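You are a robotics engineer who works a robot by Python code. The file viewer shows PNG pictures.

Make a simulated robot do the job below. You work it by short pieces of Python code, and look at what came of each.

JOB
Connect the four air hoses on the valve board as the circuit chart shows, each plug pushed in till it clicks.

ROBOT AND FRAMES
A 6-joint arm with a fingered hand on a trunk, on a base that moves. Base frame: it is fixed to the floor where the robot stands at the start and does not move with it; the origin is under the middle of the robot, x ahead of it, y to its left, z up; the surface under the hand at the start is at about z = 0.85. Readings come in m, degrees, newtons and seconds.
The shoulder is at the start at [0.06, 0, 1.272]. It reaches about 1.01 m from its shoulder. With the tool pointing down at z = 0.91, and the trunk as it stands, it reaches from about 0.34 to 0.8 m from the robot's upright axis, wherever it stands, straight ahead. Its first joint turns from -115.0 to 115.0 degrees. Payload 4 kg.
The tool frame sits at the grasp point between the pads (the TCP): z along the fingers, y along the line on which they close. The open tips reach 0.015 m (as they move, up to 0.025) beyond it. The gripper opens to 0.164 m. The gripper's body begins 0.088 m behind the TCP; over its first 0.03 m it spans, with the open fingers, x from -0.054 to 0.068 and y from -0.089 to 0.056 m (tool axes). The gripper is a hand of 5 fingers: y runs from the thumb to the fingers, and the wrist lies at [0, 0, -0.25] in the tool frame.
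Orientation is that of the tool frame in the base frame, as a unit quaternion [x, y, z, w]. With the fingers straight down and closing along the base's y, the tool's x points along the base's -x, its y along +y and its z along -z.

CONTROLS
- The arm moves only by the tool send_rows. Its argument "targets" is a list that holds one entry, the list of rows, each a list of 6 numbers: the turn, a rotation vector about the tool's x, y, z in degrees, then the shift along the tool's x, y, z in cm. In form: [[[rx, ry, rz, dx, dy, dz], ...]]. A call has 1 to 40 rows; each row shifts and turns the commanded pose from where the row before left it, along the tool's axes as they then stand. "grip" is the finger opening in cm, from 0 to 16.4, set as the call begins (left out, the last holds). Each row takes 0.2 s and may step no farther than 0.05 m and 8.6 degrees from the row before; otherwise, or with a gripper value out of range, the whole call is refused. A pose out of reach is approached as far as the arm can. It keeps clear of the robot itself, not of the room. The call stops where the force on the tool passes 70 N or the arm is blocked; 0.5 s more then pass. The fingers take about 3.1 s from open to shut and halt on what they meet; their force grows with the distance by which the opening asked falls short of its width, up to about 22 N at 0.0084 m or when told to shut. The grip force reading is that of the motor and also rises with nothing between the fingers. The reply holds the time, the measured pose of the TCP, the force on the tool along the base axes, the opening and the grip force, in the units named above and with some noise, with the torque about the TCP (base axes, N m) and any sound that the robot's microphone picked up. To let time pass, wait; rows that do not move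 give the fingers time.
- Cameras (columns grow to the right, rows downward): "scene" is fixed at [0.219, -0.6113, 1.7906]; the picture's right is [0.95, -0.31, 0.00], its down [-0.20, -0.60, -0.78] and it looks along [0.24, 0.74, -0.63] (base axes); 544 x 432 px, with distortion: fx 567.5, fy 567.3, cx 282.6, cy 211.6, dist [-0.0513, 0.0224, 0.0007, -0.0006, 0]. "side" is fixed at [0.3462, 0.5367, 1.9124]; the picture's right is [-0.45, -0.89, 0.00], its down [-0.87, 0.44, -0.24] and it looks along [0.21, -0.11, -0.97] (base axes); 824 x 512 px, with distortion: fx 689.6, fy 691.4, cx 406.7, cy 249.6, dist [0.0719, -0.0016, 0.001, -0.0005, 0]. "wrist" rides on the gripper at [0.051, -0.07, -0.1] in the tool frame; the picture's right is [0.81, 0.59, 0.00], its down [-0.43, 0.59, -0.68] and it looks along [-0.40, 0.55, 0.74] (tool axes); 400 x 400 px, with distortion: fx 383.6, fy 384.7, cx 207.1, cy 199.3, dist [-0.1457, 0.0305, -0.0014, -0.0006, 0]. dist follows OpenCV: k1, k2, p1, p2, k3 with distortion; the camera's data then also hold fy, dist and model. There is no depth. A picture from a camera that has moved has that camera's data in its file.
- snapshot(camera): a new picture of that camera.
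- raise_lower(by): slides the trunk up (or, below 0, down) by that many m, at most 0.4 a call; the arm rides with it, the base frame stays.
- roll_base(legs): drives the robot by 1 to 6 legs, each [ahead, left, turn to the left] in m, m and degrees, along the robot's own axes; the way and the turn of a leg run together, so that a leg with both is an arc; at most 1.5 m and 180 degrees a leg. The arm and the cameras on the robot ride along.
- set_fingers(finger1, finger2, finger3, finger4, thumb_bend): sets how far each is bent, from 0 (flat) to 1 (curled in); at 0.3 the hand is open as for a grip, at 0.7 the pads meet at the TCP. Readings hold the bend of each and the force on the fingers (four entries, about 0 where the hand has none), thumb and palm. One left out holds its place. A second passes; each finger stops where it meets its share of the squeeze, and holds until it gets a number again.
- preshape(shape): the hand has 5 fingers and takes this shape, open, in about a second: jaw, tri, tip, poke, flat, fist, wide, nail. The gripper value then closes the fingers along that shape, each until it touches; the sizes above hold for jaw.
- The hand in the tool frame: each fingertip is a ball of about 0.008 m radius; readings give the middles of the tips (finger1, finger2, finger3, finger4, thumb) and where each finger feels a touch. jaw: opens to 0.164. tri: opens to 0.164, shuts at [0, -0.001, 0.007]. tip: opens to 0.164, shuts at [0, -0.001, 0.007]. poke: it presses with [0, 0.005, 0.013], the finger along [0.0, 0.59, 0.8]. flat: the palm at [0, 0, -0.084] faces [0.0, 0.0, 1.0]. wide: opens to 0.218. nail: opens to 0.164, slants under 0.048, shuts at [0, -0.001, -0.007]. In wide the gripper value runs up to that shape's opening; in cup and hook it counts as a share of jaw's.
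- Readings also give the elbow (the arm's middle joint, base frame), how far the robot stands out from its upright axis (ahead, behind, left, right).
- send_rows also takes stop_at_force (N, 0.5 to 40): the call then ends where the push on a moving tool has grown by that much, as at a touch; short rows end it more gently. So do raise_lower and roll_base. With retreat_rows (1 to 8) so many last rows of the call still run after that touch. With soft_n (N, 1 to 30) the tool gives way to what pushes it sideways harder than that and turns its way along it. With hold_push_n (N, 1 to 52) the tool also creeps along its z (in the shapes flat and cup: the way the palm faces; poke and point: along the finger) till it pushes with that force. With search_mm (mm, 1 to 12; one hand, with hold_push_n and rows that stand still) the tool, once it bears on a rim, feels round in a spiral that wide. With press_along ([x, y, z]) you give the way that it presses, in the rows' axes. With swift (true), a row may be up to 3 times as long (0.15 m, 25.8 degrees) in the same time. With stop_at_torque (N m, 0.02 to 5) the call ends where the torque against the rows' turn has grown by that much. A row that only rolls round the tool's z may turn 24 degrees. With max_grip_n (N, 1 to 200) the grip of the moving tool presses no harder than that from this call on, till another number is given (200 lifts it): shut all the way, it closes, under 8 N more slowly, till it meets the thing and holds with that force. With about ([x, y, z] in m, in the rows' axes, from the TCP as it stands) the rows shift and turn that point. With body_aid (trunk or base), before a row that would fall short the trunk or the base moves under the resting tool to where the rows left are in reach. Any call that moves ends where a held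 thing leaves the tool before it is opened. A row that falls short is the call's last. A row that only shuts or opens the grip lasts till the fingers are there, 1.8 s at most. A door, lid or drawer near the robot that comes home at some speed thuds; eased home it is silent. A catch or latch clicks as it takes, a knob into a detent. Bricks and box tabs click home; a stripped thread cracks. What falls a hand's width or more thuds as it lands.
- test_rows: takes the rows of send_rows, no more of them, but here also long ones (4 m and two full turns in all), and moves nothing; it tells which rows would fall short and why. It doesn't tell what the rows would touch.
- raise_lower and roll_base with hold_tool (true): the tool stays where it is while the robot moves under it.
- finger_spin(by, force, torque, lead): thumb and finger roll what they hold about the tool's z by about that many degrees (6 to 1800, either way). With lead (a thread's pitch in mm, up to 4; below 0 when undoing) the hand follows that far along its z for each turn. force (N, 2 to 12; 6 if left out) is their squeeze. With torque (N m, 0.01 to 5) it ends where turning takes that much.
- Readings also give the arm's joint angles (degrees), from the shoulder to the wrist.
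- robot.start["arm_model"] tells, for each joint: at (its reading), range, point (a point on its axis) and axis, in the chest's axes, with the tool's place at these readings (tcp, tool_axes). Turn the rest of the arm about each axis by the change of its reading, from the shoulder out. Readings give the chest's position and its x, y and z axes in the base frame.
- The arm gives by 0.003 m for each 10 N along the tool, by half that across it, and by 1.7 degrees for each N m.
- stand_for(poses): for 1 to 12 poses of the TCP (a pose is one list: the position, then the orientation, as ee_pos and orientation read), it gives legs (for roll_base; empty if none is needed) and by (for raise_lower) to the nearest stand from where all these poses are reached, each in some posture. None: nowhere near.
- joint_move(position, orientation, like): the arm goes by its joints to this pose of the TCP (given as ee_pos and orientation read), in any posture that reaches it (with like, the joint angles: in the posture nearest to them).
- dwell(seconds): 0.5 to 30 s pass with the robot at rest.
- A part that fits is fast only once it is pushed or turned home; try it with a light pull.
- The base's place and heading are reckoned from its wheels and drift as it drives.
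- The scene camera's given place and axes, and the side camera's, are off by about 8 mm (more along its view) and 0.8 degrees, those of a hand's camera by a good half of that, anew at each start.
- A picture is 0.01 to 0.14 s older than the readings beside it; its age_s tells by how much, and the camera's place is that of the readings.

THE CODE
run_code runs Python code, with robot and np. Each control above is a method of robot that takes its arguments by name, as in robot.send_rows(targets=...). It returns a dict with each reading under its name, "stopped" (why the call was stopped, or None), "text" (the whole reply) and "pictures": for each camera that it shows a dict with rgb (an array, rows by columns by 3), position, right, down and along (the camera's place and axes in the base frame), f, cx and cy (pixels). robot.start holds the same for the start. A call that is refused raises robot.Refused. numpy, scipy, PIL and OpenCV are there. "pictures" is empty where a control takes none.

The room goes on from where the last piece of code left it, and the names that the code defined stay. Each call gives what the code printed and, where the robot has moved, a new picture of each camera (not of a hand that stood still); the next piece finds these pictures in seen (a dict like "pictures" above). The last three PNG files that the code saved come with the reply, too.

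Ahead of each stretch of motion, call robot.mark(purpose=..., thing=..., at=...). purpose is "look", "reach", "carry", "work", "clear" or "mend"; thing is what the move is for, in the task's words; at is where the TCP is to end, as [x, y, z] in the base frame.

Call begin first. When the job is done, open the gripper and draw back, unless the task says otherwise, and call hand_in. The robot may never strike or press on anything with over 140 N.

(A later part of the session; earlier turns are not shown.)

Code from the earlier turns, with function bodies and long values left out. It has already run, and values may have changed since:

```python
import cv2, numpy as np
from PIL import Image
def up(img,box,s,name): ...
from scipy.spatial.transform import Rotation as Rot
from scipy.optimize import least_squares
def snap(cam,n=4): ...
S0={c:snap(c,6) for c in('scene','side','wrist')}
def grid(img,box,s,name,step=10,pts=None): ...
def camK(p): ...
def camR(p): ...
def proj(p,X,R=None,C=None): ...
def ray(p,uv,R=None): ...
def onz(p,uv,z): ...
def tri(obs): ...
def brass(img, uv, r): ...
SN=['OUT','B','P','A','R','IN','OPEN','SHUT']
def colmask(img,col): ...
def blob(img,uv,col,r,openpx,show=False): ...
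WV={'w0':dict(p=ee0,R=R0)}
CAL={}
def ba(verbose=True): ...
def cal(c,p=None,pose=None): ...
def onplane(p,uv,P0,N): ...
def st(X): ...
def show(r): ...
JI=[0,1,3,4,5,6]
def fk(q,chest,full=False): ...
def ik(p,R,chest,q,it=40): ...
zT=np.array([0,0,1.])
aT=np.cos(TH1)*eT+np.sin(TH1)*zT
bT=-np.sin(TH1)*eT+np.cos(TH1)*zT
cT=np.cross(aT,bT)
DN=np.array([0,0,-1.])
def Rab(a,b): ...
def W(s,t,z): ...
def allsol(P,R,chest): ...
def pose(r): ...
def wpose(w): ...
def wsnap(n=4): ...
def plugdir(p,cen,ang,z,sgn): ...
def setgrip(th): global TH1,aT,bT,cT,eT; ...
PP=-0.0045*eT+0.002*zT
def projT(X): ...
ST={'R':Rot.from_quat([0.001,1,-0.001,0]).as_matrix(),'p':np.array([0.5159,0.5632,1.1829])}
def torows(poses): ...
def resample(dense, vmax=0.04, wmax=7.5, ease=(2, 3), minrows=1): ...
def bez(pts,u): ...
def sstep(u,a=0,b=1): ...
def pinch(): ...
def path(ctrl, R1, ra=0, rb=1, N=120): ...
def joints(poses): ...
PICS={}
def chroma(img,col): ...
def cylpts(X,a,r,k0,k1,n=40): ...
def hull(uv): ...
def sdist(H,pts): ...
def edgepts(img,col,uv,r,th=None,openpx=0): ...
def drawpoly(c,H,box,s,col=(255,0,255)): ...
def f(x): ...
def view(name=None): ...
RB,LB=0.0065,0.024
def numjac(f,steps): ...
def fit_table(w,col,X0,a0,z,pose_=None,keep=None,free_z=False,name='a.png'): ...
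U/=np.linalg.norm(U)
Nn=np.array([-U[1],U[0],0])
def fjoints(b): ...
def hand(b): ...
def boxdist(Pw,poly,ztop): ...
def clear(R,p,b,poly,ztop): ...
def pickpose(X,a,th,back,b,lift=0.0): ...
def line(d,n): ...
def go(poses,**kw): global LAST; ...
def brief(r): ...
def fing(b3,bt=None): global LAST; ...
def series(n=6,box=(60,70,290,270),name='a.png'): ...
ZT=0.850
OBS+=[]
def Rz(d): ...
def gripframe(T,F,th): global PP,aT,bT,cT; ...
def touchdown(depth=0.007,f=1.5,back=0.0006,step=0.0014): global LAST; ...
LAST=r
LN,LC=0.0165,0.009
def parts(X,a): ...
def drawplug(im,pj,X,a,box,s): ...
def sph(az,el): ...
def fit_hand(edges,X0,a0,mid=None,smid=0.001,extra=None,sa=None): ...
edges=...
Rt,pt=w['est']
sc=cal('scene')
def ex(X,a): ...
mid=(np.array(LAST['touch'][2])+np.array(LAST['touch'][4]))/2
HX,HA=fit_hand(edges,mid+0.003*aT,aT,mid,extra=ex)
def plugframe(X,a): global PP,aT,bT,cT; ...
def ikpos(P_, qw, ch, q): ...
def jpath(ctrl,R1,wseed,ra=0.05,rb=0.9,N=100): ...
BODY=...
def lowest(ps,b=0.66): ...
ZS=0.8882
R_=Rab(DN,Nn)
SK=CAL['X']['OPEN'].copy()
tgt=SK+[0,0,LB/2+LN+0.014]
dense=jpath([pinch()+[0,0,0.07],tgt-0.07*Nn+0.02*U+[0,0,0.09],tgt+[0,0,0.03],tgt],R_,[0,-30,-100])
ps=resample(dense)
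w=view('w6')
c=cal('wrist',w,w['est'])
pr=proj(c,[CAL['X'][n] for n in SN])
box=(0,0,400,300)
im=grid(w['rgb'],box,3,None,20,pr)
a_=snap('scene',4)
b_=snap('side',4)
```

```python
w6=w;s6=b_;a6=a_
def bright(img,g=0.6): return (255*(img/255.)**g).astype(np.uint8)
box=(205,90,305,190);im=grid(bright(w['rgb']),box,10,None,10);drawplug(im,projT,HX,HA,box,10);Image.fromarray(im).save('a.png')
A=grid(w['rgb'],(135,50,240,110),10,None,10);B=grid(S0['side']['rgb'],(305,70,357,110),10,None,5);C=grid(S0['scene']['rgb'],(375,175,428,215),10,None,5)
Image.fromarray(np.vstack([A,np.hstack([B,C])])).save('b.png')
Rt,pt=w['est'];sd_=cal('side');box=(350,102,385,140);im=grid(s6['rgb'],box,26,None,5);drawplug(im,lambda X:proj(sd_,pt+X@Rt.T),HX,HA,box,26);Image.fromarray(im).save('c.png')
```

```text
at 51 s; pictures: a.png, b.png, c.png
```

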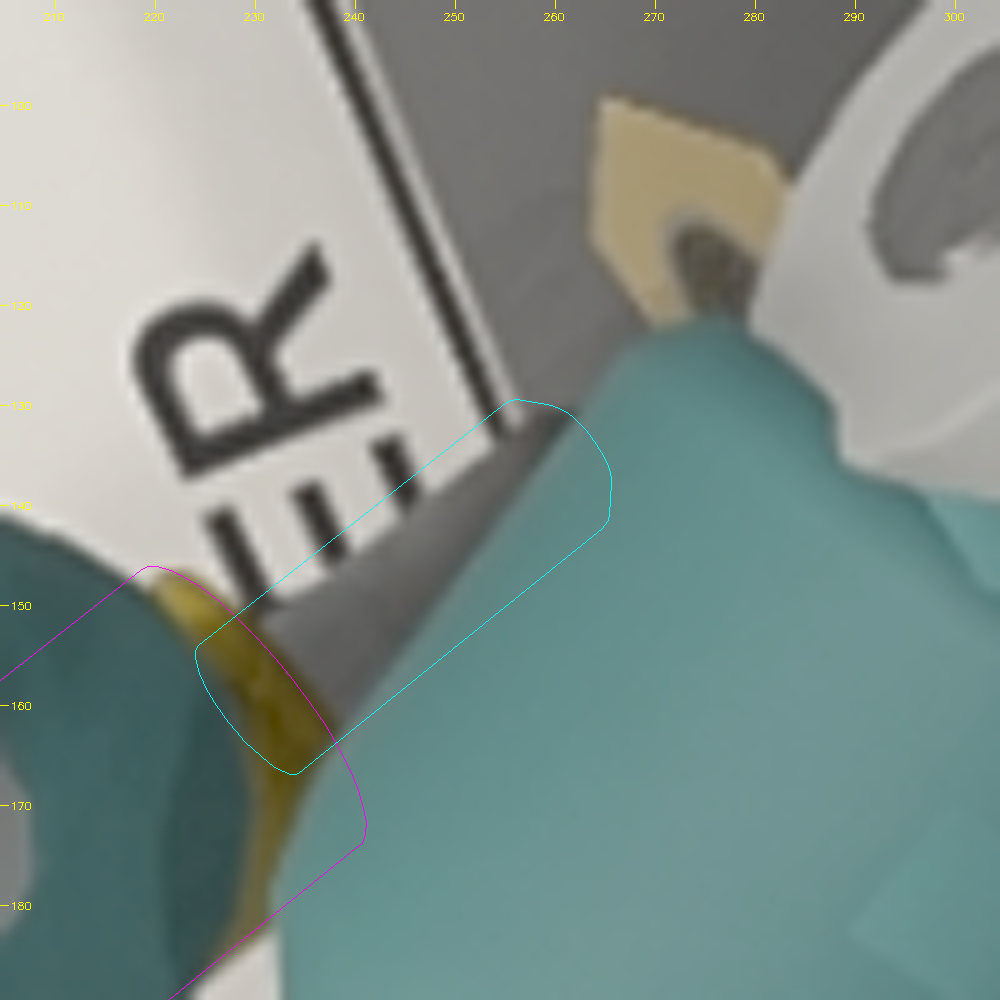

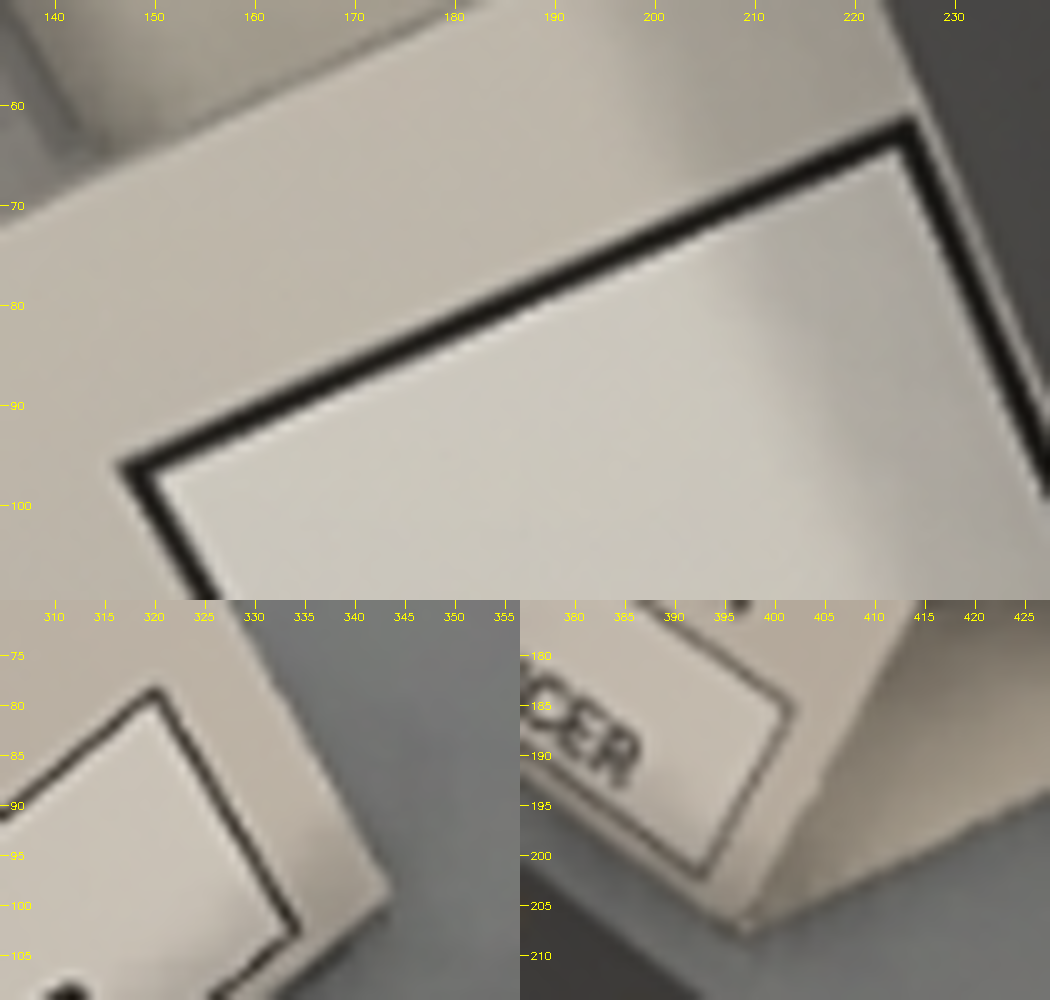

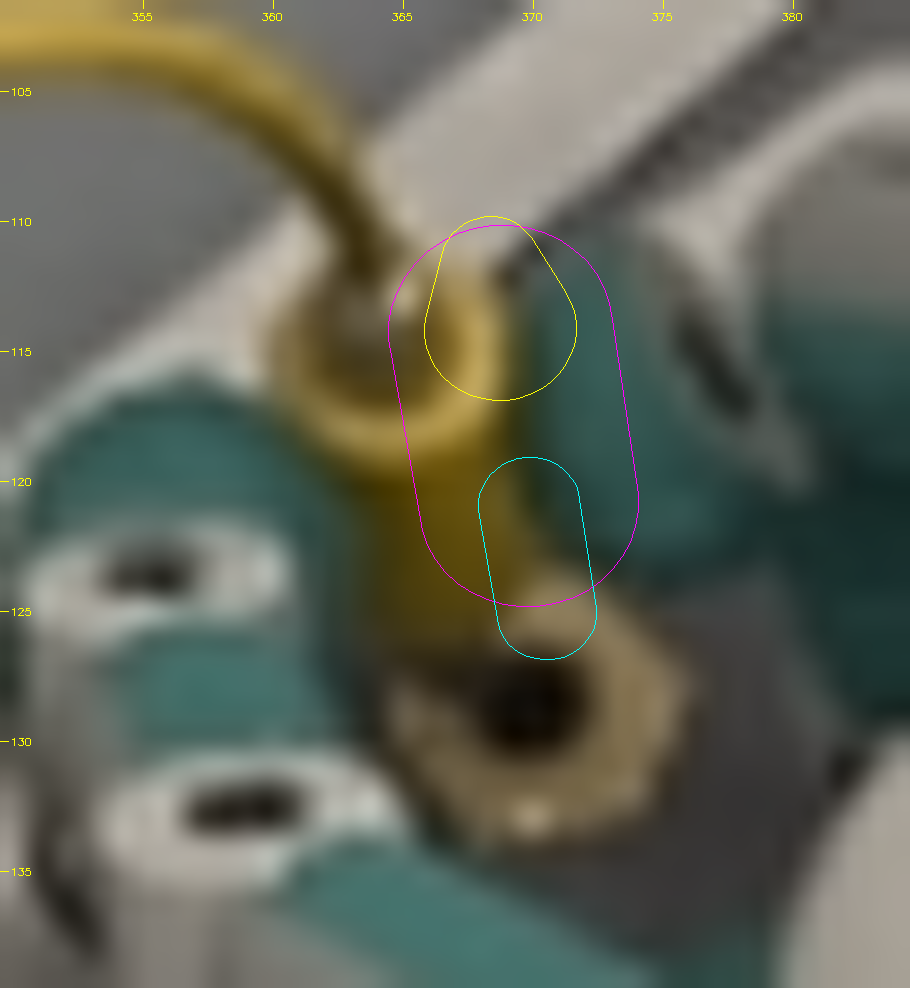

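```python
ft=np.array(LAST['fingertips']);tw=pt+ft@Rt.T;print(proj(sd_,tw).round(1))
tc=pt+np.array([LAST['touch'][2],LAST['touch'][4]])@Rt.T
box=(340,95,410,185);im=grid(s6['rgb'],box,11,None,5,np.r_[proj(sd_,tw),proj(sd_,tc)]);Image.fromarray(im).save('a.png')
OBS+=[('w6','OPEN',np.array([276.3,118.0]),0.7),('w6','cTR',np.array([148.0,96.7]),0.5),('w6','cBR',np.array([224.7,62.7]),0.5),
('side','cTR',np.array([320.1,78.6]),0.4),('side','cBR',np.array([334.2,102.5]),0.4),('scene','cTR',np.array([401.8,185.4]),0.4),('scene','cBR',np.array([392.6,202.2]),0.4)]
OBS+=[('w4','yelR',np.array(projT(PICS['w4']['cmd'][0].T@(np.array([0.6722,0.1813,0.8575])-PICS['w4']['cmd'][1]))[0]),0.7)]
del WV['w3']
ba()
sd_=cal('side');print(proj(sd_,CAL['poses']['w6'][1]+ft@CAL['poses']['w6'][0].T).round(1))
print({v:((CAL['poses'][v][1]-WV[v]['p'])*1e3).round(1) for v in WV})
```

```text
[[399.6 132.1]
 [383.4 143.2]
 [359.  120.8]
 [396.4 140.3]
 [375.5 117.3]]
cost 23.02876407981472 124 cam [-0.32  0.66  0.07 -0.02  0.93  0.53 -0.21 -0.24  0.61] [ 1.8 -1.7  1.3 -2.1  2.8 -6.7  0.4  2.5  0.4] sd mount [1.  1.1 1.2]
OUT [0.6833 0.7249 0.8912] [1.4 1.6 1. ]
B [0.7006 0.666  0.8912] [1.3 1.4 1. ]
P [0.7119 0.6278 0.8912] [1.2 1.3 1. ]
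A [0.7232 0.5897 0.8912] [1.2 1.2 1. ]
R [0.7344 0.5516 0.8912] [1.1 1.1 1. ]
IN [0.7513 0.4945 0.8912] [1.1 1.  1. ]
OPEN [0.7766 0.4087 0.8913] [1.1 0.9 1. ]
SHUT [0.7939 0.3498 0.8912] [1.1 1.  1. ]
bluL [0.4958 0.406  0.8596] [1.2 1.2 1.1]
bluR [ 0.6243 -0.0146  0.8593] [1.3 1.5 1.1]
cBR [0.8571 0.4383 0.8602] [1.3 1.1 1.2]
cTR [0.882  0.4457 0.9051] [1.3 1.1 1.1]
grnL [0.6509 0.3855 0.8596] [1.1 1.  1.1]
grnR [0.7328 0.0758 0.8595] [1.4 1.3 1.1]
hole [0.7719 0.1426 0.8569] [1.4 1.3 1.7]
nut [0.6345 0.555  0.8636] [1.3 1.3 1.6]
redL [0.4682 0.6904 0.8596] [1.4 1.6 1.1]
redR [0.5475 0.3593 0.8595] [1.1 1.1 1.1]
scr1 [0.7618 0.2804 0.8578] [1.4 1.2 1.8]
scr2 [0.8475 0.3055 0.859 ] [1.5 1.2 1.9]
scr3 [0.6156 0.7755 0.8574] [1.6 2.  1.9]
scr4 [ 0.7029 -0.0198  0.8572] [1.5 1.5 1.7]
yelL [0.5934 0.6347 0.8596] [1.3 1.4 1.1]
yelR [0.6728 0.1817 0.8596] [1. 1. 1.]
[('side', 'tip', [-1.2, -1.0]), ('side', 'tip', [0.2, 1.4]), ('scene', 'tip', [-0.1, 0.9]), ('scene', 'tip', [1.0, -0.0]), ('scene', 'tip', [-1.4, -0.4]), ('wrist', 'tip', [-0.8, -3.2])]
[[399.5 133.3]
 [383.3 144.3]
 [359.  121.9]
 [396.3 141.4]
 [375.4 118.4]]
{'w0': array([ 1.5,  1.5, -0. ]), 'w1': array([ 0.7, -0.8, -0.3]), 'w2': array([ 0.2, -0.3,  0.7]), 'w4': array([-0.1,  1. , -0.2]), 'w6': array([-0.6, -0.2, -0.2])}
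at 51 s; pictures: a.png
```

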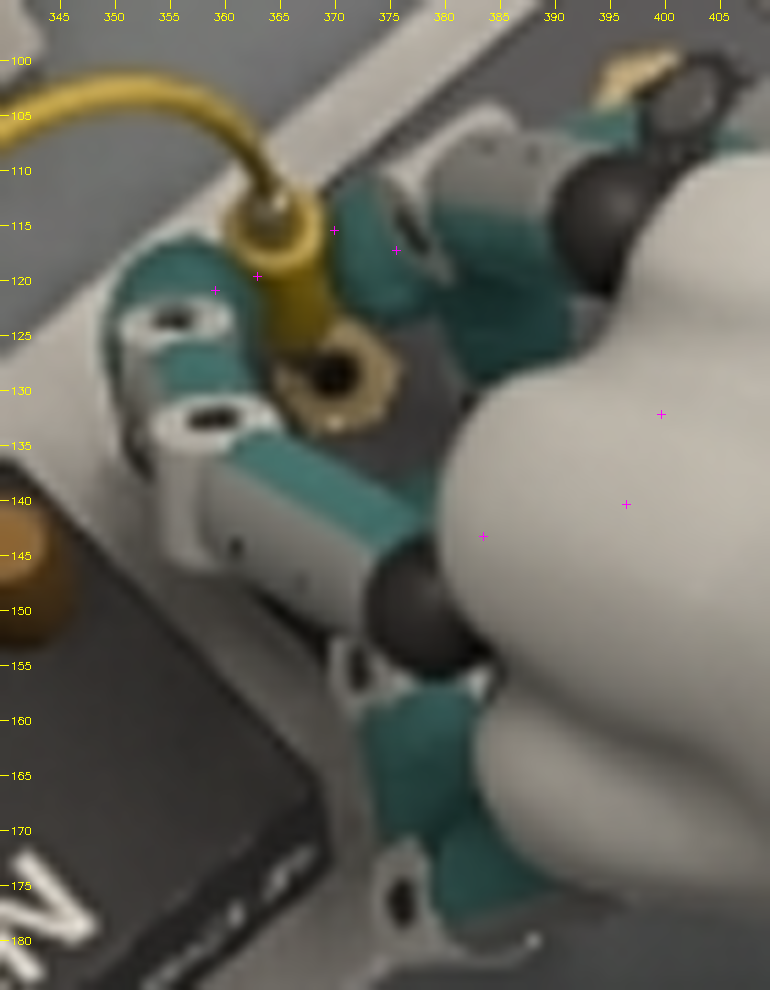

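```python
box=(140,170,230,240);im=grid(bright(w6['rgb']),box,12,None,10);Image.fromarray(im).save('a.png')
box=(355,105,380,136);im=grid(bright(s6['rgb'],0.7),box,32,None,2);Image.fromarray(im).save('b.png')
```

```text
at 51 s; pictures: a.png, b.png
```

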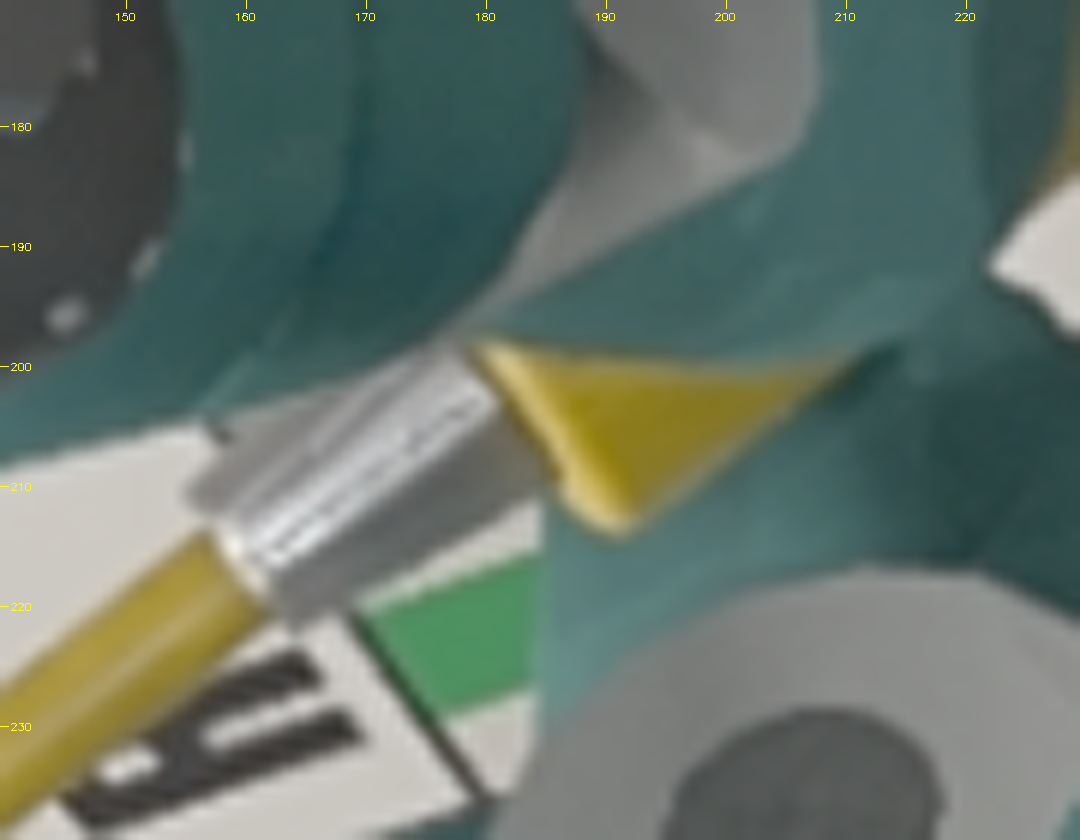

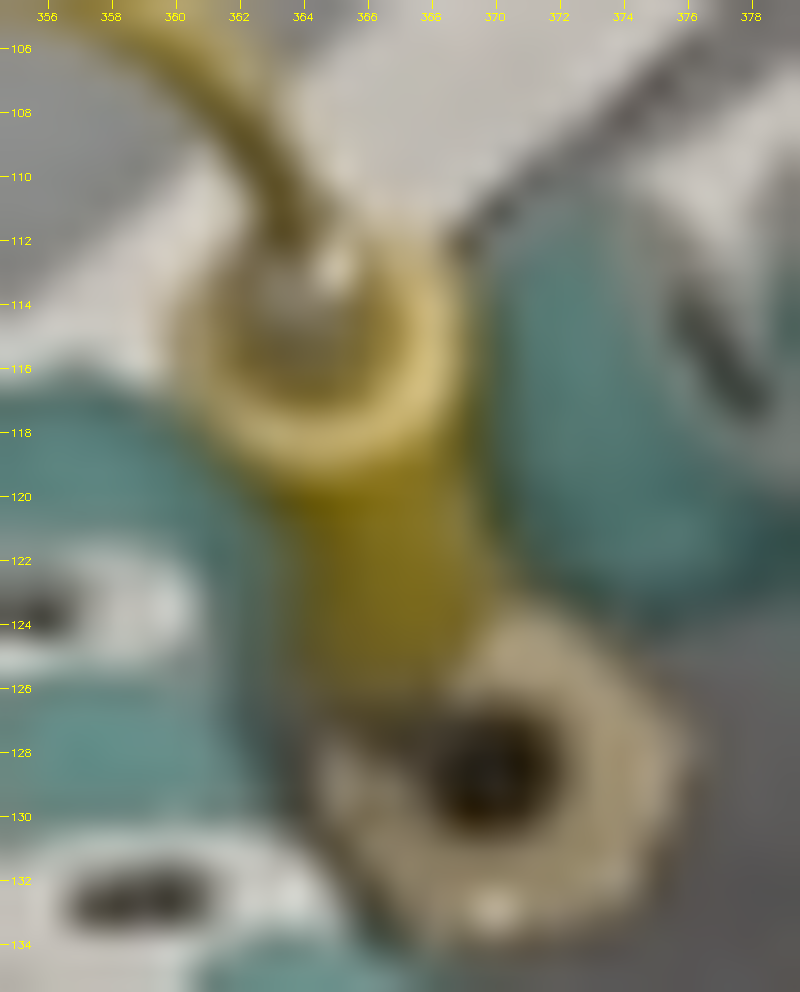

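```python
def ring(S,r,n=40,ph=0): t=ph+np.linspace(0,2*np.pi,n,endpoint=False);return S+r*(np.cos(t)[:,None]*U+np.sin(t)[:,None]*Nn)
def local(w,edges,hexE,holeE,sideP,sideS,X0,a0,S0_,mid,scale=None,verbose=True):
    Rt,pt=w['est'];c=cal('wrist',w,(Rt,pt));sdc=cal('side')
    def f(x):
        X=x[:3];a=sph(x[3],x[4]);k=x[5];S=x[6:9];off=x[9:11]
        P_={n:X+(v-X)*k for n,v in parts(X,a).items()}
        r=[sdist(hull(projT(P_[n])),E)/0.6 for n,E in edges.items()]
        d=mid-X;r.append((d-a*(d@a))/0.0012)
        r.append(sdist(hull(proj(c,ring(S,x[11],6,x[12]))),hexE)/0.5)
        if len(holeE): r.append(sdist(hull(proj(c,ring(S,x[13]))),holeE)/0.6)
        for kk,uv,sg in sideP: r.append((proj(sdc,pt+Rt@(X+a*kk*k))[0]+off-uv)/sg)
        r.append((proj(sdc,S)[0]+off-sideS)/0.2);r.append(off/1.5)
        r.append([(k-(scale or 1.03))/(0.005 if scale else 0.03),(x[11]-HEXR)/0.0003,(x[13]-0.003)/0.0005,(x[12]-HEXP)/0.1,(S[2]-S0_[2])/0.002])
        return np.concatenate(r)
    x0=np.r_[X0,np.arctan2(a0[1],a0[0]),np.arcsin(a0[2]),1.03,S0_,0,0,HEXR,HEXP,0.003]
    stp=[1e-4]*3+[3e-3]*3+[1e-4]*3+[.1,.1,1e-4,1e-2,1e-4]
    s=least_squares(f,x0,x_scale=np.array(stp)*10,loss='soft_l1',f_scale=1.5,jac=numjac(f,stp));x=s.x
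    X=x[:3];a=sph(x[3],x[4]);S=x[6:9];tip=pt+Rt@(X+a*(LB/2+LN)*x[5]);aw=Rt@a
    if verbose: print('X',X,'az/el',np.degrees(x[3:5]).round(1),'scale',x[5].round(3),'S',S,'off',x[9:11].round(1),'hex',x[11:].round(4),'res',np.abs(s.fun).mean().round(2))
    print('socket - tip (U,N,z) mm',(np.array([(S-tip)@U,(S-tip)@Nn,(S-tip)[2]])*1e3).round(2),'lean U,N deg',np.degrees([aw@U,aw@Nn]).round(1))
    return X,a,x[5],S,x
# hexagon size and turn from the first side picture
pts=np.array([(589,571),(617,571),(631,602),(614,636),(577,638),(555,605)])/6+[140,140]-0.5
hv=onz(sd_,pts,0.891);cen=hv.mean(0);print(np.linalg.norm(hv-cen,axis=1),np.degrees(np.arctan2((hv-cen)@Nn,(hv-cen)@U)))
HEXR=0.0095;HEXP=np.radians(0)
edges={'body':[(221.5,146.6),(226,148.5),(230,152),(234,156.3),(237,160.5),(222.5,191.5),(226,187),(229,184),(209,199.8),(203,204.3),(196,210.5),(191.5,214.2),(188,212.8)],
'nose':[(231,149.7),(236,147.3),(242,142.6),(248,138),(254,133.8),(257,131.8)],
'collar':[(154.8,210.7),(158,206.5),(164,222.3),(172,218.3),(182,212.5),(157,213.7),(162,220)]}
hexE=[(264.7,99.3),(273,101.5),(281.3,104.3),(283.5,107.5),(264,106),(263.4,113.5),(266.5,118),(269.5,122)]
holeE=[(271.7,114),(272.7,112),(275,111.7),(278,114),(272.5,117.5),(274.5,121)]
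mid=(np.array(LAST['touch'][2])+np.array(LAST['touch'][4]))/2
for HEXP in np.radians([0,30]):
    out=local(w6,edges,hexE,holeE,[(-LB/2,np.array([364.5,114.9]),0.25),(LB/2,np.array([365.6,122.1]),0.5)],np.array([369.9,128.6]),HX,HA,CAL['X']['OPEN'],mid)
```

```text
[0.009  0.0097 0.0085 0.0096 0.01   0.0106] [  64.3032   19.9215  -39.3663 -103.0198 -159.4306  139.1917]
X [-0.0055  0.0079  0.0114] az/el [13.1 32.9] scale 1.053 S [0.7763 0.4075 0.8919] off [-0.9  0. ] hex [ 0.0097 -0.0002  0.0029] res 0.78
socket - tip (U,N,z) mm [ 4.7  -2.23 -7.26] lean U,N deg [-0.9 -0.8]
X [-0.0054  0.0077  0.0111] az/el [13.2 33. ] scale 1.05 S [0.7753 0.4076 0.8922] off [-1.1 -0.2] hex [0.0097 0.4878 0.0036] res 0.46
socket - tip (U,N,z) mm [ 4.18 -2.99 -7.05] lean U,N deg [-0.9 -0.7]
at 51 s; pictures: none, as the robot has not moved
```

```python
RB,LB,LN,LC=0.00685,0.0252,0.0173,0.0095
def parts(X,a): return {'body':cylpts(X,a,RB,-LB/2,LB/2),'nose':np.r_[cylpts(X,a,0.003,LB/2,LB/2+LN-0.001),cylpts(X,a,0.0021,LB/2,LB/2+LN)],
   'collar':np.r_[cylpts(X,a,0.0046,-LB/2,-LB/2),cylpts(X,a,0.0029,-LB/2-LC,-LB/2-LC)]}
HX,HA=out[0],out[1];plugframe(HX,HA);HEXP=np.radians(24);HEXR=0.0097
d=0.0043*U-0.0028*Nn+[0,0,-0.004]
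ps=[(ST['R'],ST['p']+d*[0.6,0.6,0.3]),(ST['R'],ST['p']+d*[1,1,0.8]),(ST['R'],ST['p']+d)]
robot.mark(purpose='carry',thing='yellow hose plug to cylinder OPEN',at=[float(x) for x in ps[-1][1]])
r=go(ps)
w=view('w7');s7=snap('side',5)
box=(205,90,305,190);im=grid(bright(w['rgb']),box,10,None,10);drawplug(im,projT,HX,HA,box,10);Image.fromarray(im).save('a.png')
box=(355,105,380,136);im=grid(bright(s7['rgb'],0.7),box,32,None,2);Image.fromarray(im).save('b.png')
```

```text
{'t': 52.1, 'ee_pos': [0.7677, 0.3939, 0.9303], 'ft_force': [0.3, -0.2, -0.9], 'ft_torque': [-0.01, 0.0, 0.02], 'grasp_force': 4.2, 'finger forces': [0.1, 0.0, 4.0, 0.0, 4.0, 0.0], 'joint angles': [-13.5, 54.8, 0.0, 107.7, -3.8, -38.9, -100.7]}
  bend [0.75, 0.75, 0.61, 1.0, 0.72] tips [-0.0128, 0.0187, 0.011] [-0.0007, -0.0017, 0.0014] [('touch', [None, None, [-0.0099, 0.0141, 0.0101], None, [-0.0051, 0.001, 0.0091]])]
read-cmd mm [-0.3 -2.3  2.2] deg [-0.05 -0.02 -0.06]
at 52 s; pictures: scene, wrist, side, a.png, b.png
```

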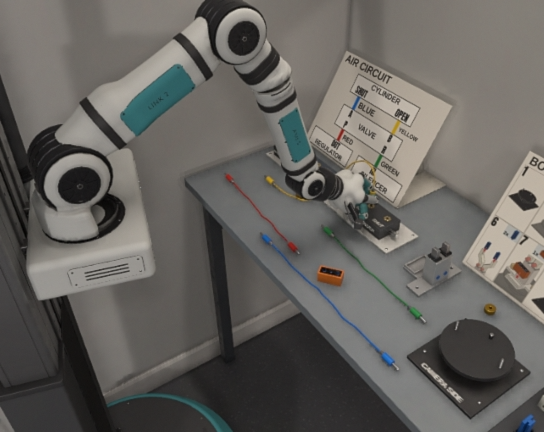

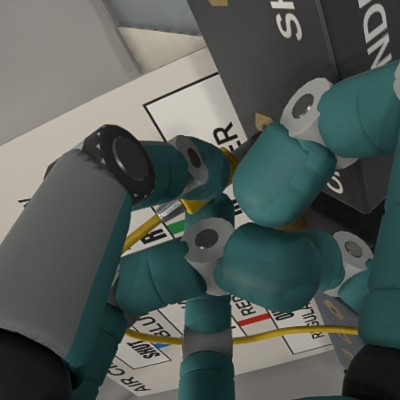

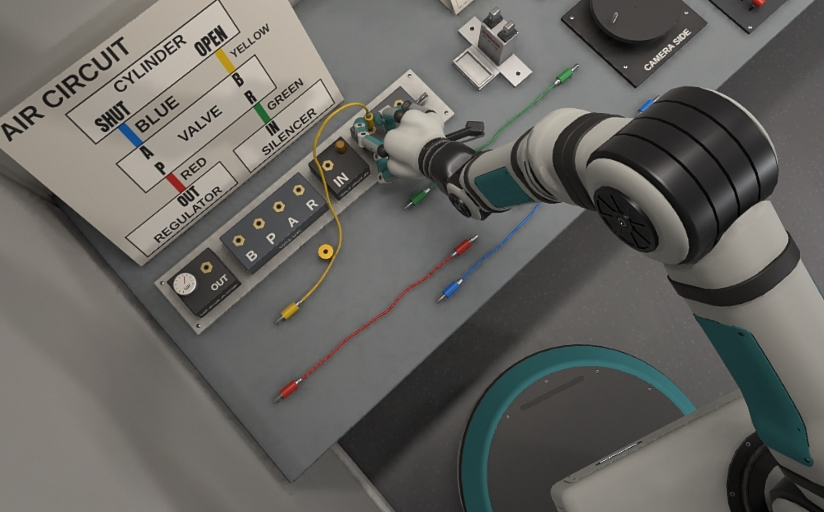

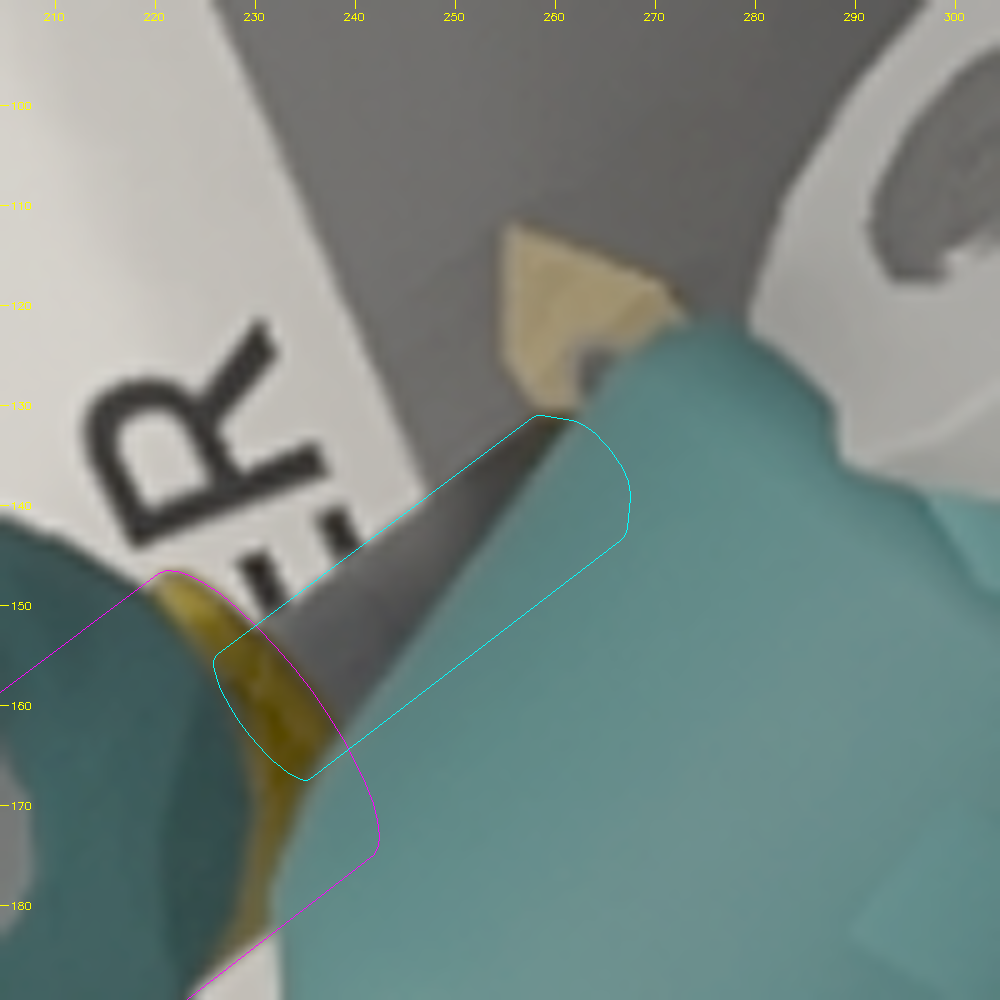

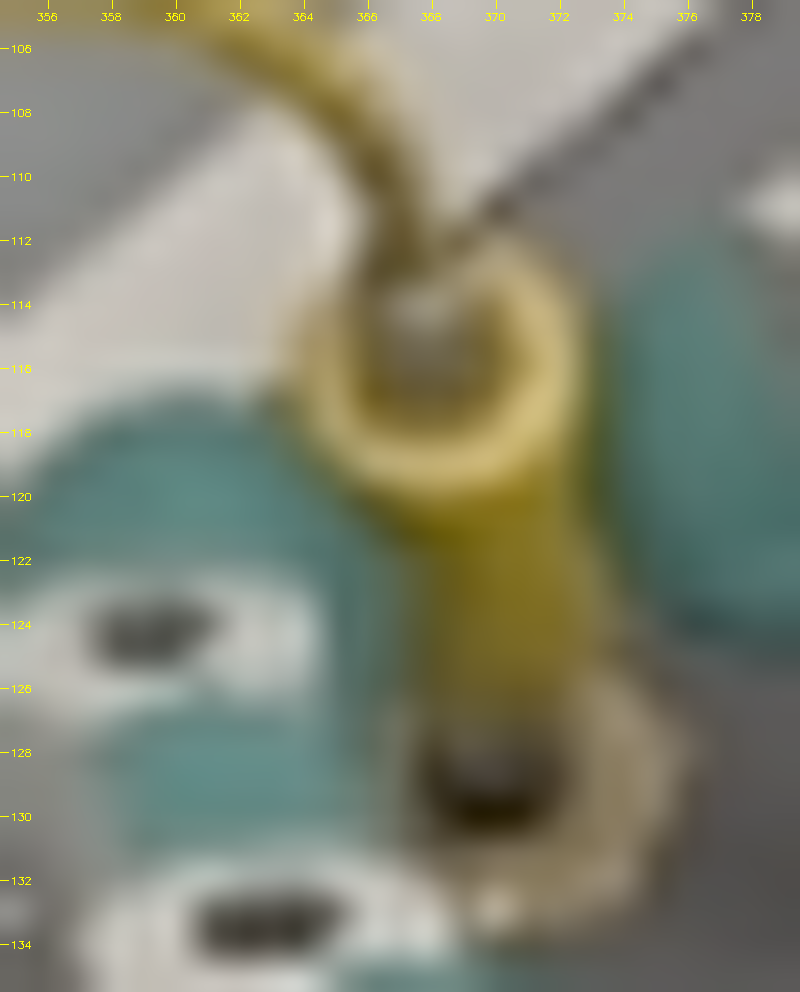

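```python
edges['nose']=[(233,149.3),(237,146.3),(242,142.6),(248,138.3),(254,134),(258,131.3),(261,130.7)]
hexE=[(255.3,111.7),(263,114.5),(271,117.7),(273.3,121),(254.8,118),(254.7,125.5),(257.5,129.7)]
holeE=[(262.3,126.5),(263.3,124.3),(265,124),(262.7,129)]
out=local(w,edges,hexE,holeE,[(-LB/2,np.array([368.1,115.7]),0.25),(LB/2,np.array([369.2,122.9]),0.5),(LB/2+LN,np.array([369.9,127.6]),0.6)],np.array([369.9,128.6]),HX,HA,CAL['X']['OPEN'],mid,scale=1.0)
```

```text
X [-0.0055  0.0077  0.0112] az/el [12.8 32.9] scale 1.0 S [0.776  0.4074 0.8928] off [-1.   0.4] hex [0.0098 0.4716 0.0037] res 0.38
socket - tip (U,N,z) mm [-0.18  0.26 -2.96] lean U,N deg [-0.6 -0.9]
at 52 s; pictures: none, as the robot has not moved
```

```python
BLK=[[0.3,-0.0445],[0.414,-0.0445],[0.414,0.022],[0.3,0.022]]
print([min(clear(ST['R'],ST['p']-[0,0,d],0.665,BLK,0.892)[k] for k in('f1','f2')) for d in(0.005,0.01,0.015,0.02)])
Ztop=ST['p'][2]-0.003
ps=[(ST['R'],ST['p']+0.0002*Nn-[0,0,d]) for d in np.arange(0.0025,0.0201,0.0025)]
robot.mark(purpose='work',thing='yellow hose plug into cylinder OPEN',at=[float(x) for x in ps[-1][1]])
r=go(ps,stop_at_force=3.0);print('depth mm',(Ztop-ST['p'][2])*1e3)
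def look(wb=(140,90,300,240),sb=(350,102,390,140)):
    global w,sv
    w=view();sv=snap('side',4)
    im=grid(bright(w['rgb']),wb,6,None,10);drawplug(im,projT,HX,HA,wb,6);Image.fromarray(im).save('a.png')
    grid(bright(sv['rgb'],0.7),sb,22,'b.png',2)
look()
```

```text
[7.1, 3.9, 1.1, -1.0]
{'t': 53.8, 'stopped': "stopped in row 6: the force on the tool changed by as much as was asked; the commanded pose now lies on the row's line, as far along as the tool got", 'ee_pos': [0.7686, 0.3955, 0.9194], 'ft_force': [0.3, 0.2, 0.3], 'ft_torque': [0.01, 0.0, -0.02], 'grasp_force': 3.4, 'finger forces': [0.0, 0.0, 4.2, 0.0, 4.0, 0.1], 'joint angles': [-13.6, 56.3, 0.0, 106.6, -3.7, -39.3, -100.8]}
  bend [0.75, 0.75, 0.61, 1.0, 0.72] tips [-0.013, 0.0188, 0.01] [-0.0007, -0.0017, 0.0014] [('touch', [None, None, [-0.0113, 0.0129, 0.0095], None, [-0.0044, 0.001, 0.0104]])]
read-cmd mm [ 0.5 -0.8  1.1] deg [-0.05 -0.02 -0.06]
depth mm 6.822757047616257
at 54 s; pictures: scene, wrist, side, a.png, b.png
```

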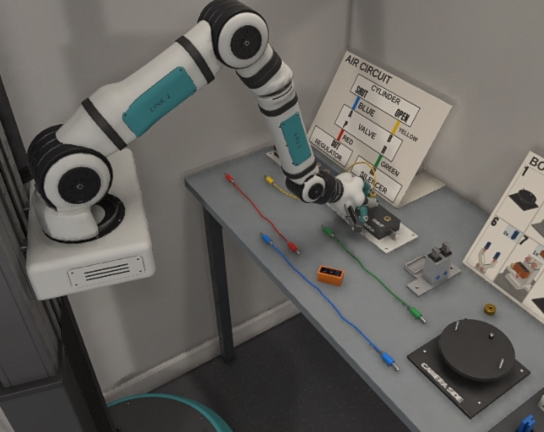

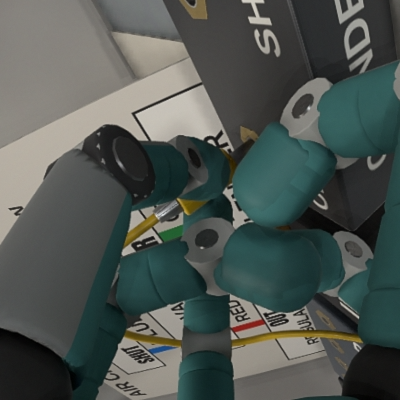

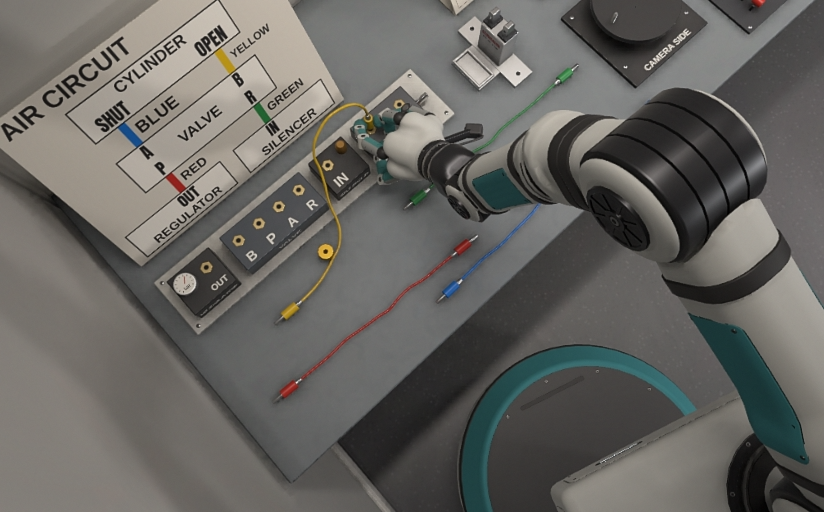

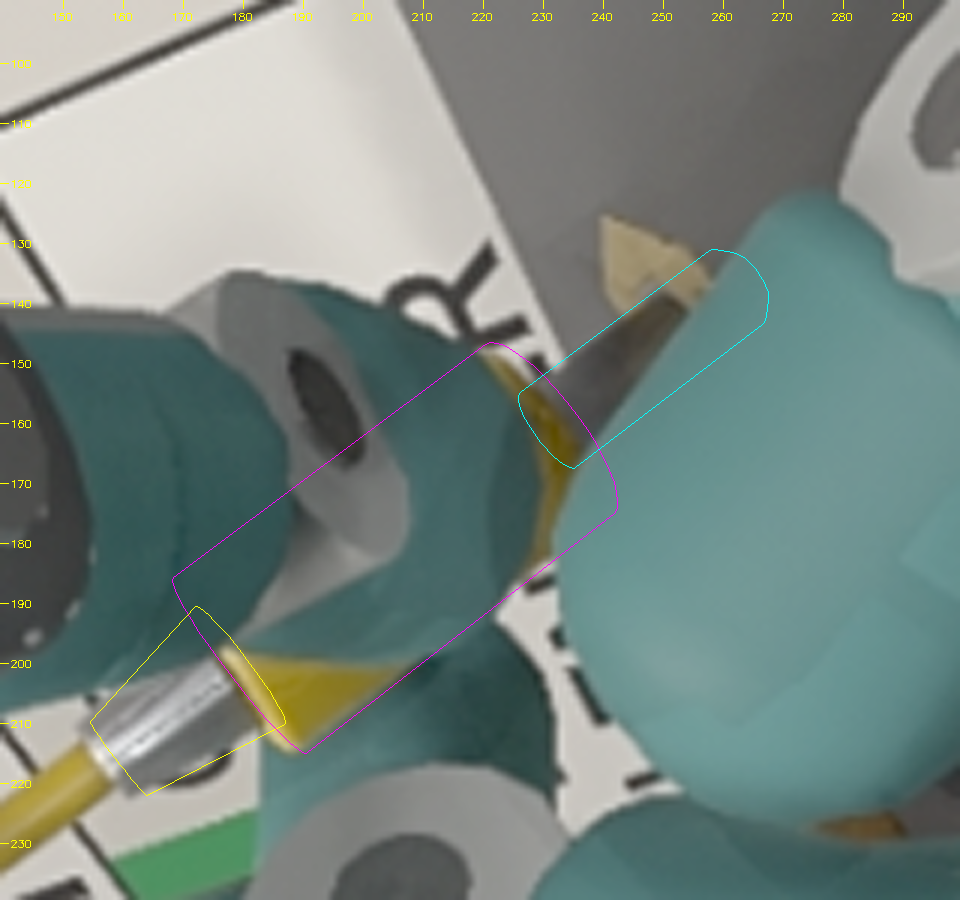

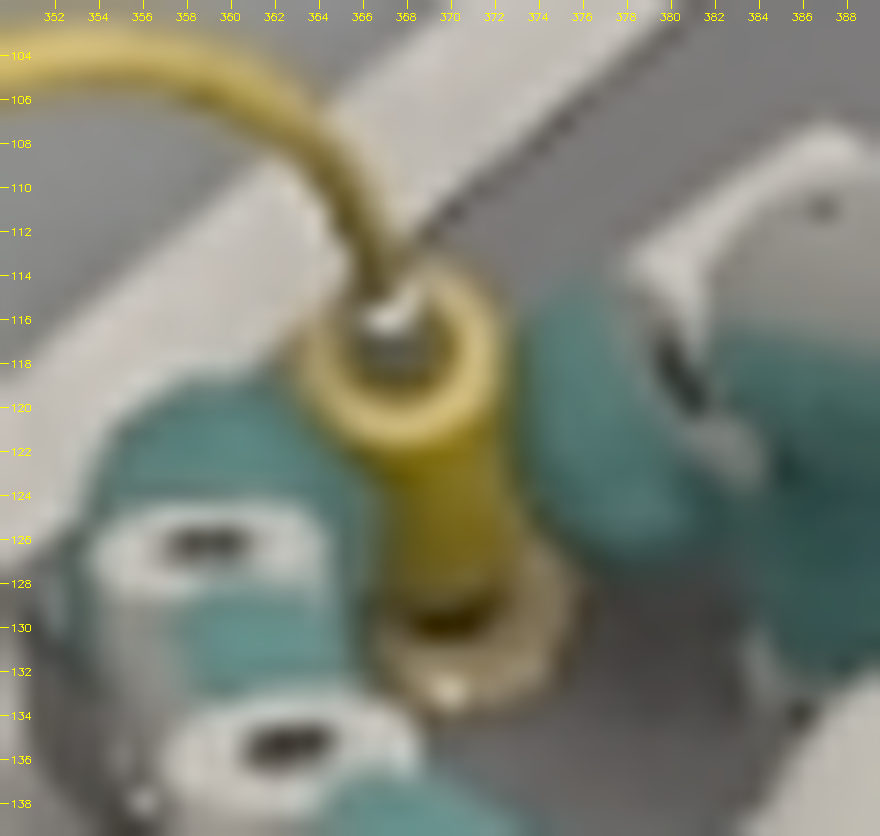

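```python
p0=ST['p'].copy()
ps=[(ST['R'],p0-0.001*Nn+0.0002*U-[0,0,0.0005])]+[(ST['R'],p0-0.001*Nn+0.0002*U-[0,0,d]) for d in np.arange(0.002,0.0121,0.002)]
r=go(ps,stop_at_force=5.5);print('depth mm',(Ztop-ST['p'][2])*1e3);print(r['text'])
look()
```

```text
{'t': 55.7, 'ee_pos': [0.7648, 0.3953, 0.9086], 'ft_force': [-3.1, 1.8, 2.9], 'ft_torque': [0.05, 0.02, 0.13], 'grasp_force': 2.5, 'finger forces': [0.0, 1.9, 3.2, 0.1, 0.0, 0.1], 'joint angles': [-13.5, 57.8, 0.0, 106.1, -4.0, -40.3, -100.7]}
  bend [0.75, 0.75, 0.62, 1.0, 0.72] tips [-0.0126, 0.017, 0.0103] [0.0001, -0.0038, 0.0027] [('touch', [None, [0.024, 0.0378, -0.0169], [-0.012, 0.0109, 0.0111], None, None])]
read-cmd mm [-2.4 -0.5  2.3] deg [-0.06  0.    0.19]
depth mm 18.822757047616268
t: 55.7
ee_pos: [0.7648, 0.3953, 0.9086]
orientation: [-0.218, 0.855, 0.018, 0.471]
ft_force: [-3.1, 1.8, 2.9]
ft_torque: [0.05, 0.02, 0.13]
finger_gap: 0.0294
grasp_force: 2.5
shape: fingers
bend: [0.75, 0.75, 0.62, 1.0, 0.72]
finger forces: [0.0, 1.9, 3.2, 0.1, 0.0, 0.1]
fingertips: [[0.0261, -0.0075, -0.0325], [0.0163, 0.0217, -0.0319], [-0.0126, 0.017, 0.0103], [0.0197, 0.0066, -0.0468], [0.0001, -0.0038, 0.0027]]
touch: [-, [0.024, 0.0378, -0.0169], [-0.012, 0.0109, 0.0111], -, -]
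joint angles: [-13.5, 57.8, 0.0, 106.1, -4.0, -40.3, -100.7]
elbow: [0.4182, 0.3005, 1.4298]
joints allow a turn about the tool's z of: [270.0, -70.0]
trunk travel left (down, up): [-0.8, 0.19]
robot x, y, heading: [0.0471, 0.225, 0.0]
stands out: [0.737, 0.329, 0.311, 0.309]
chest position: [0.0509, 0.2286, 1.272]
chest axes: [[1.0, -0.0016, -0.0013], [0.0016, 1.0, -0.0015], [0.0013, 0.0015, 1.0]]
at 56 s; pictures: scene, wrist, side, a.png, b.png
```

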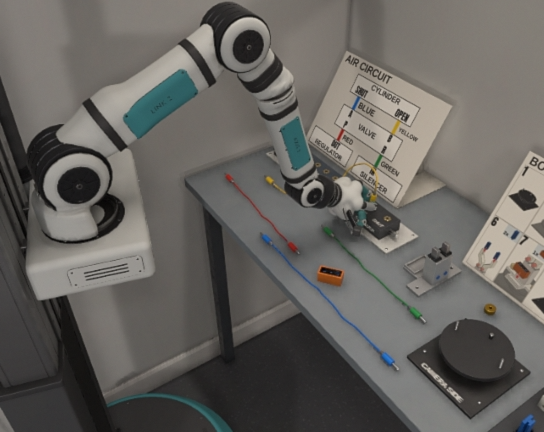

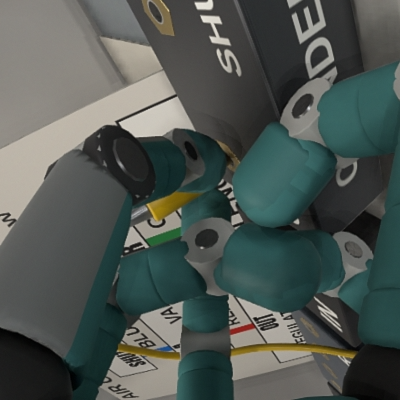

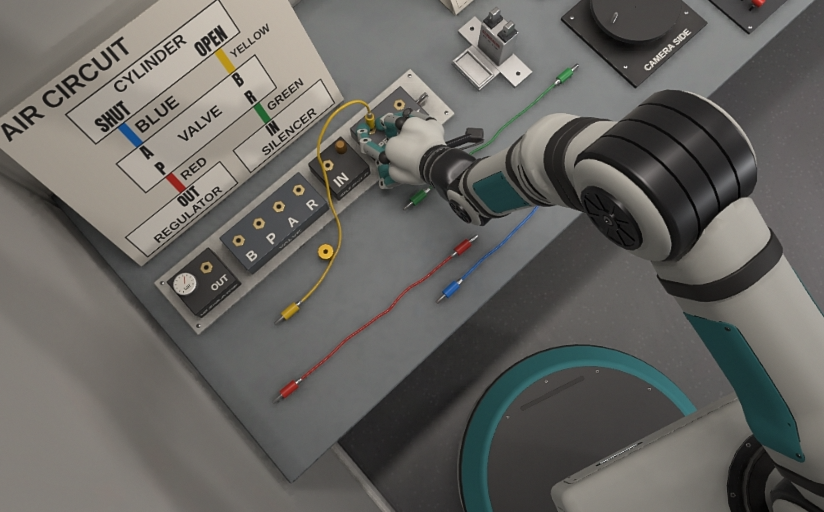

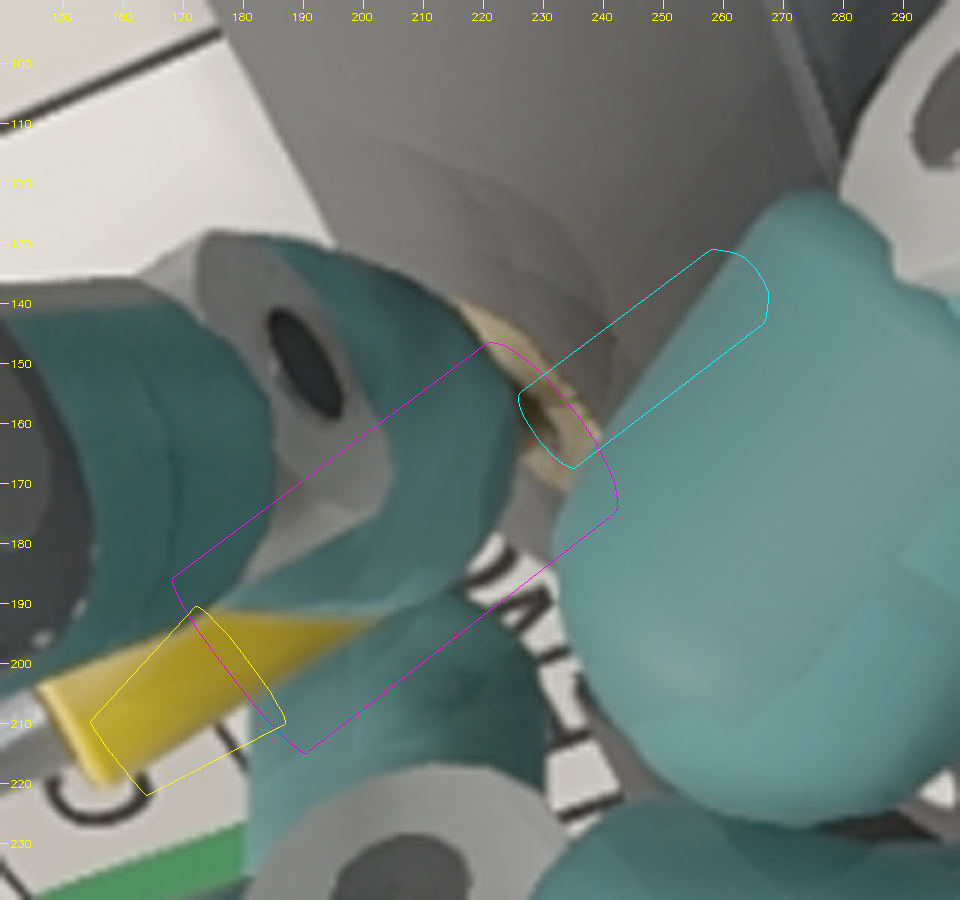

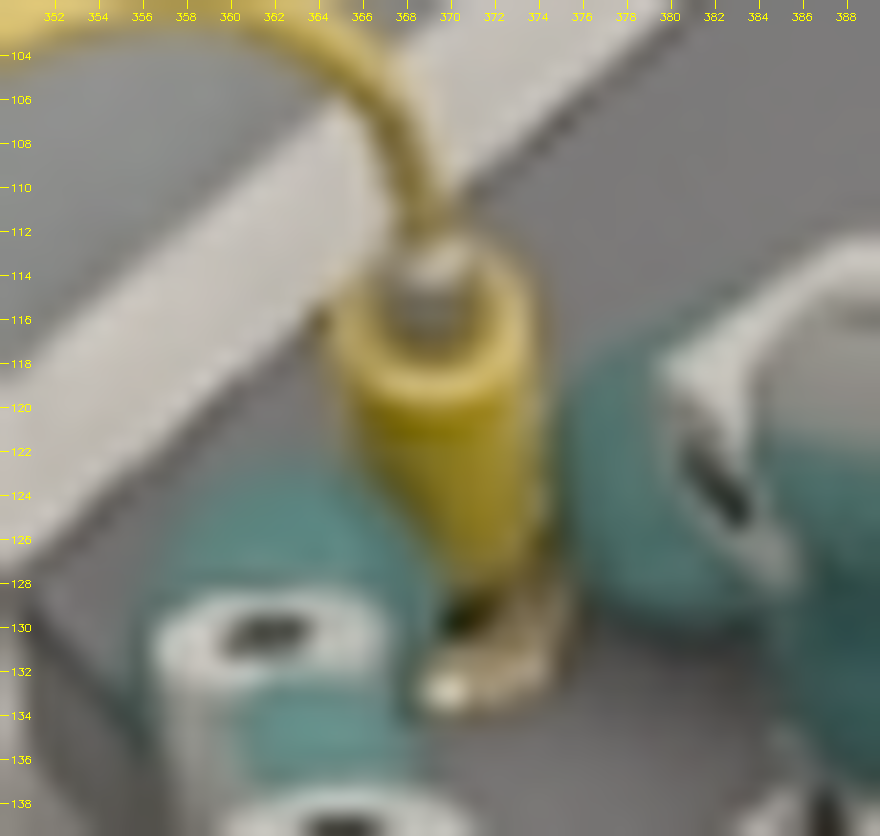

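```python
robot.mark(purpose='mend',thing='yellow hose plug in cylinder OPEN',at=[float(x) for x in ST['p']])
r=fing(0.60,0.655)
look()
a_=snap('scene',4);grid(a_['rgb'],(330,160,400,230),12,'c.png',5)
```

```text
{'t': 56.7, 'ee_pos': [0.7651, 0.3949, 0.9084], 'ft_force': [-2.1, -0.5, 0.4], 'mean force': [-2.2, 0.39, 0.64], 'ft_torque': [-0.02, 0.03, 0.06], 'grasp_force': 1.4, 'finger forces': [0.0, 2.0, 0.1, 0.0, 0.0, 0.0], 'joint angles': [-13.4, 57.8, 0.0, 106.1, -4.0, -40.2, -100.7]}
  bend [0.75, 0.75, 0.6, 1.0, 0.66] tips [-0.0149, 0.0211, 0.0096] [-0.0004, -0.0148, 0.0039] [('touch', [None, [0.0233, 0.0378, -0.0184], None, None, None])]
at 57 s; pictures: scene, wrist, side, a.png, b.png, c.png
```

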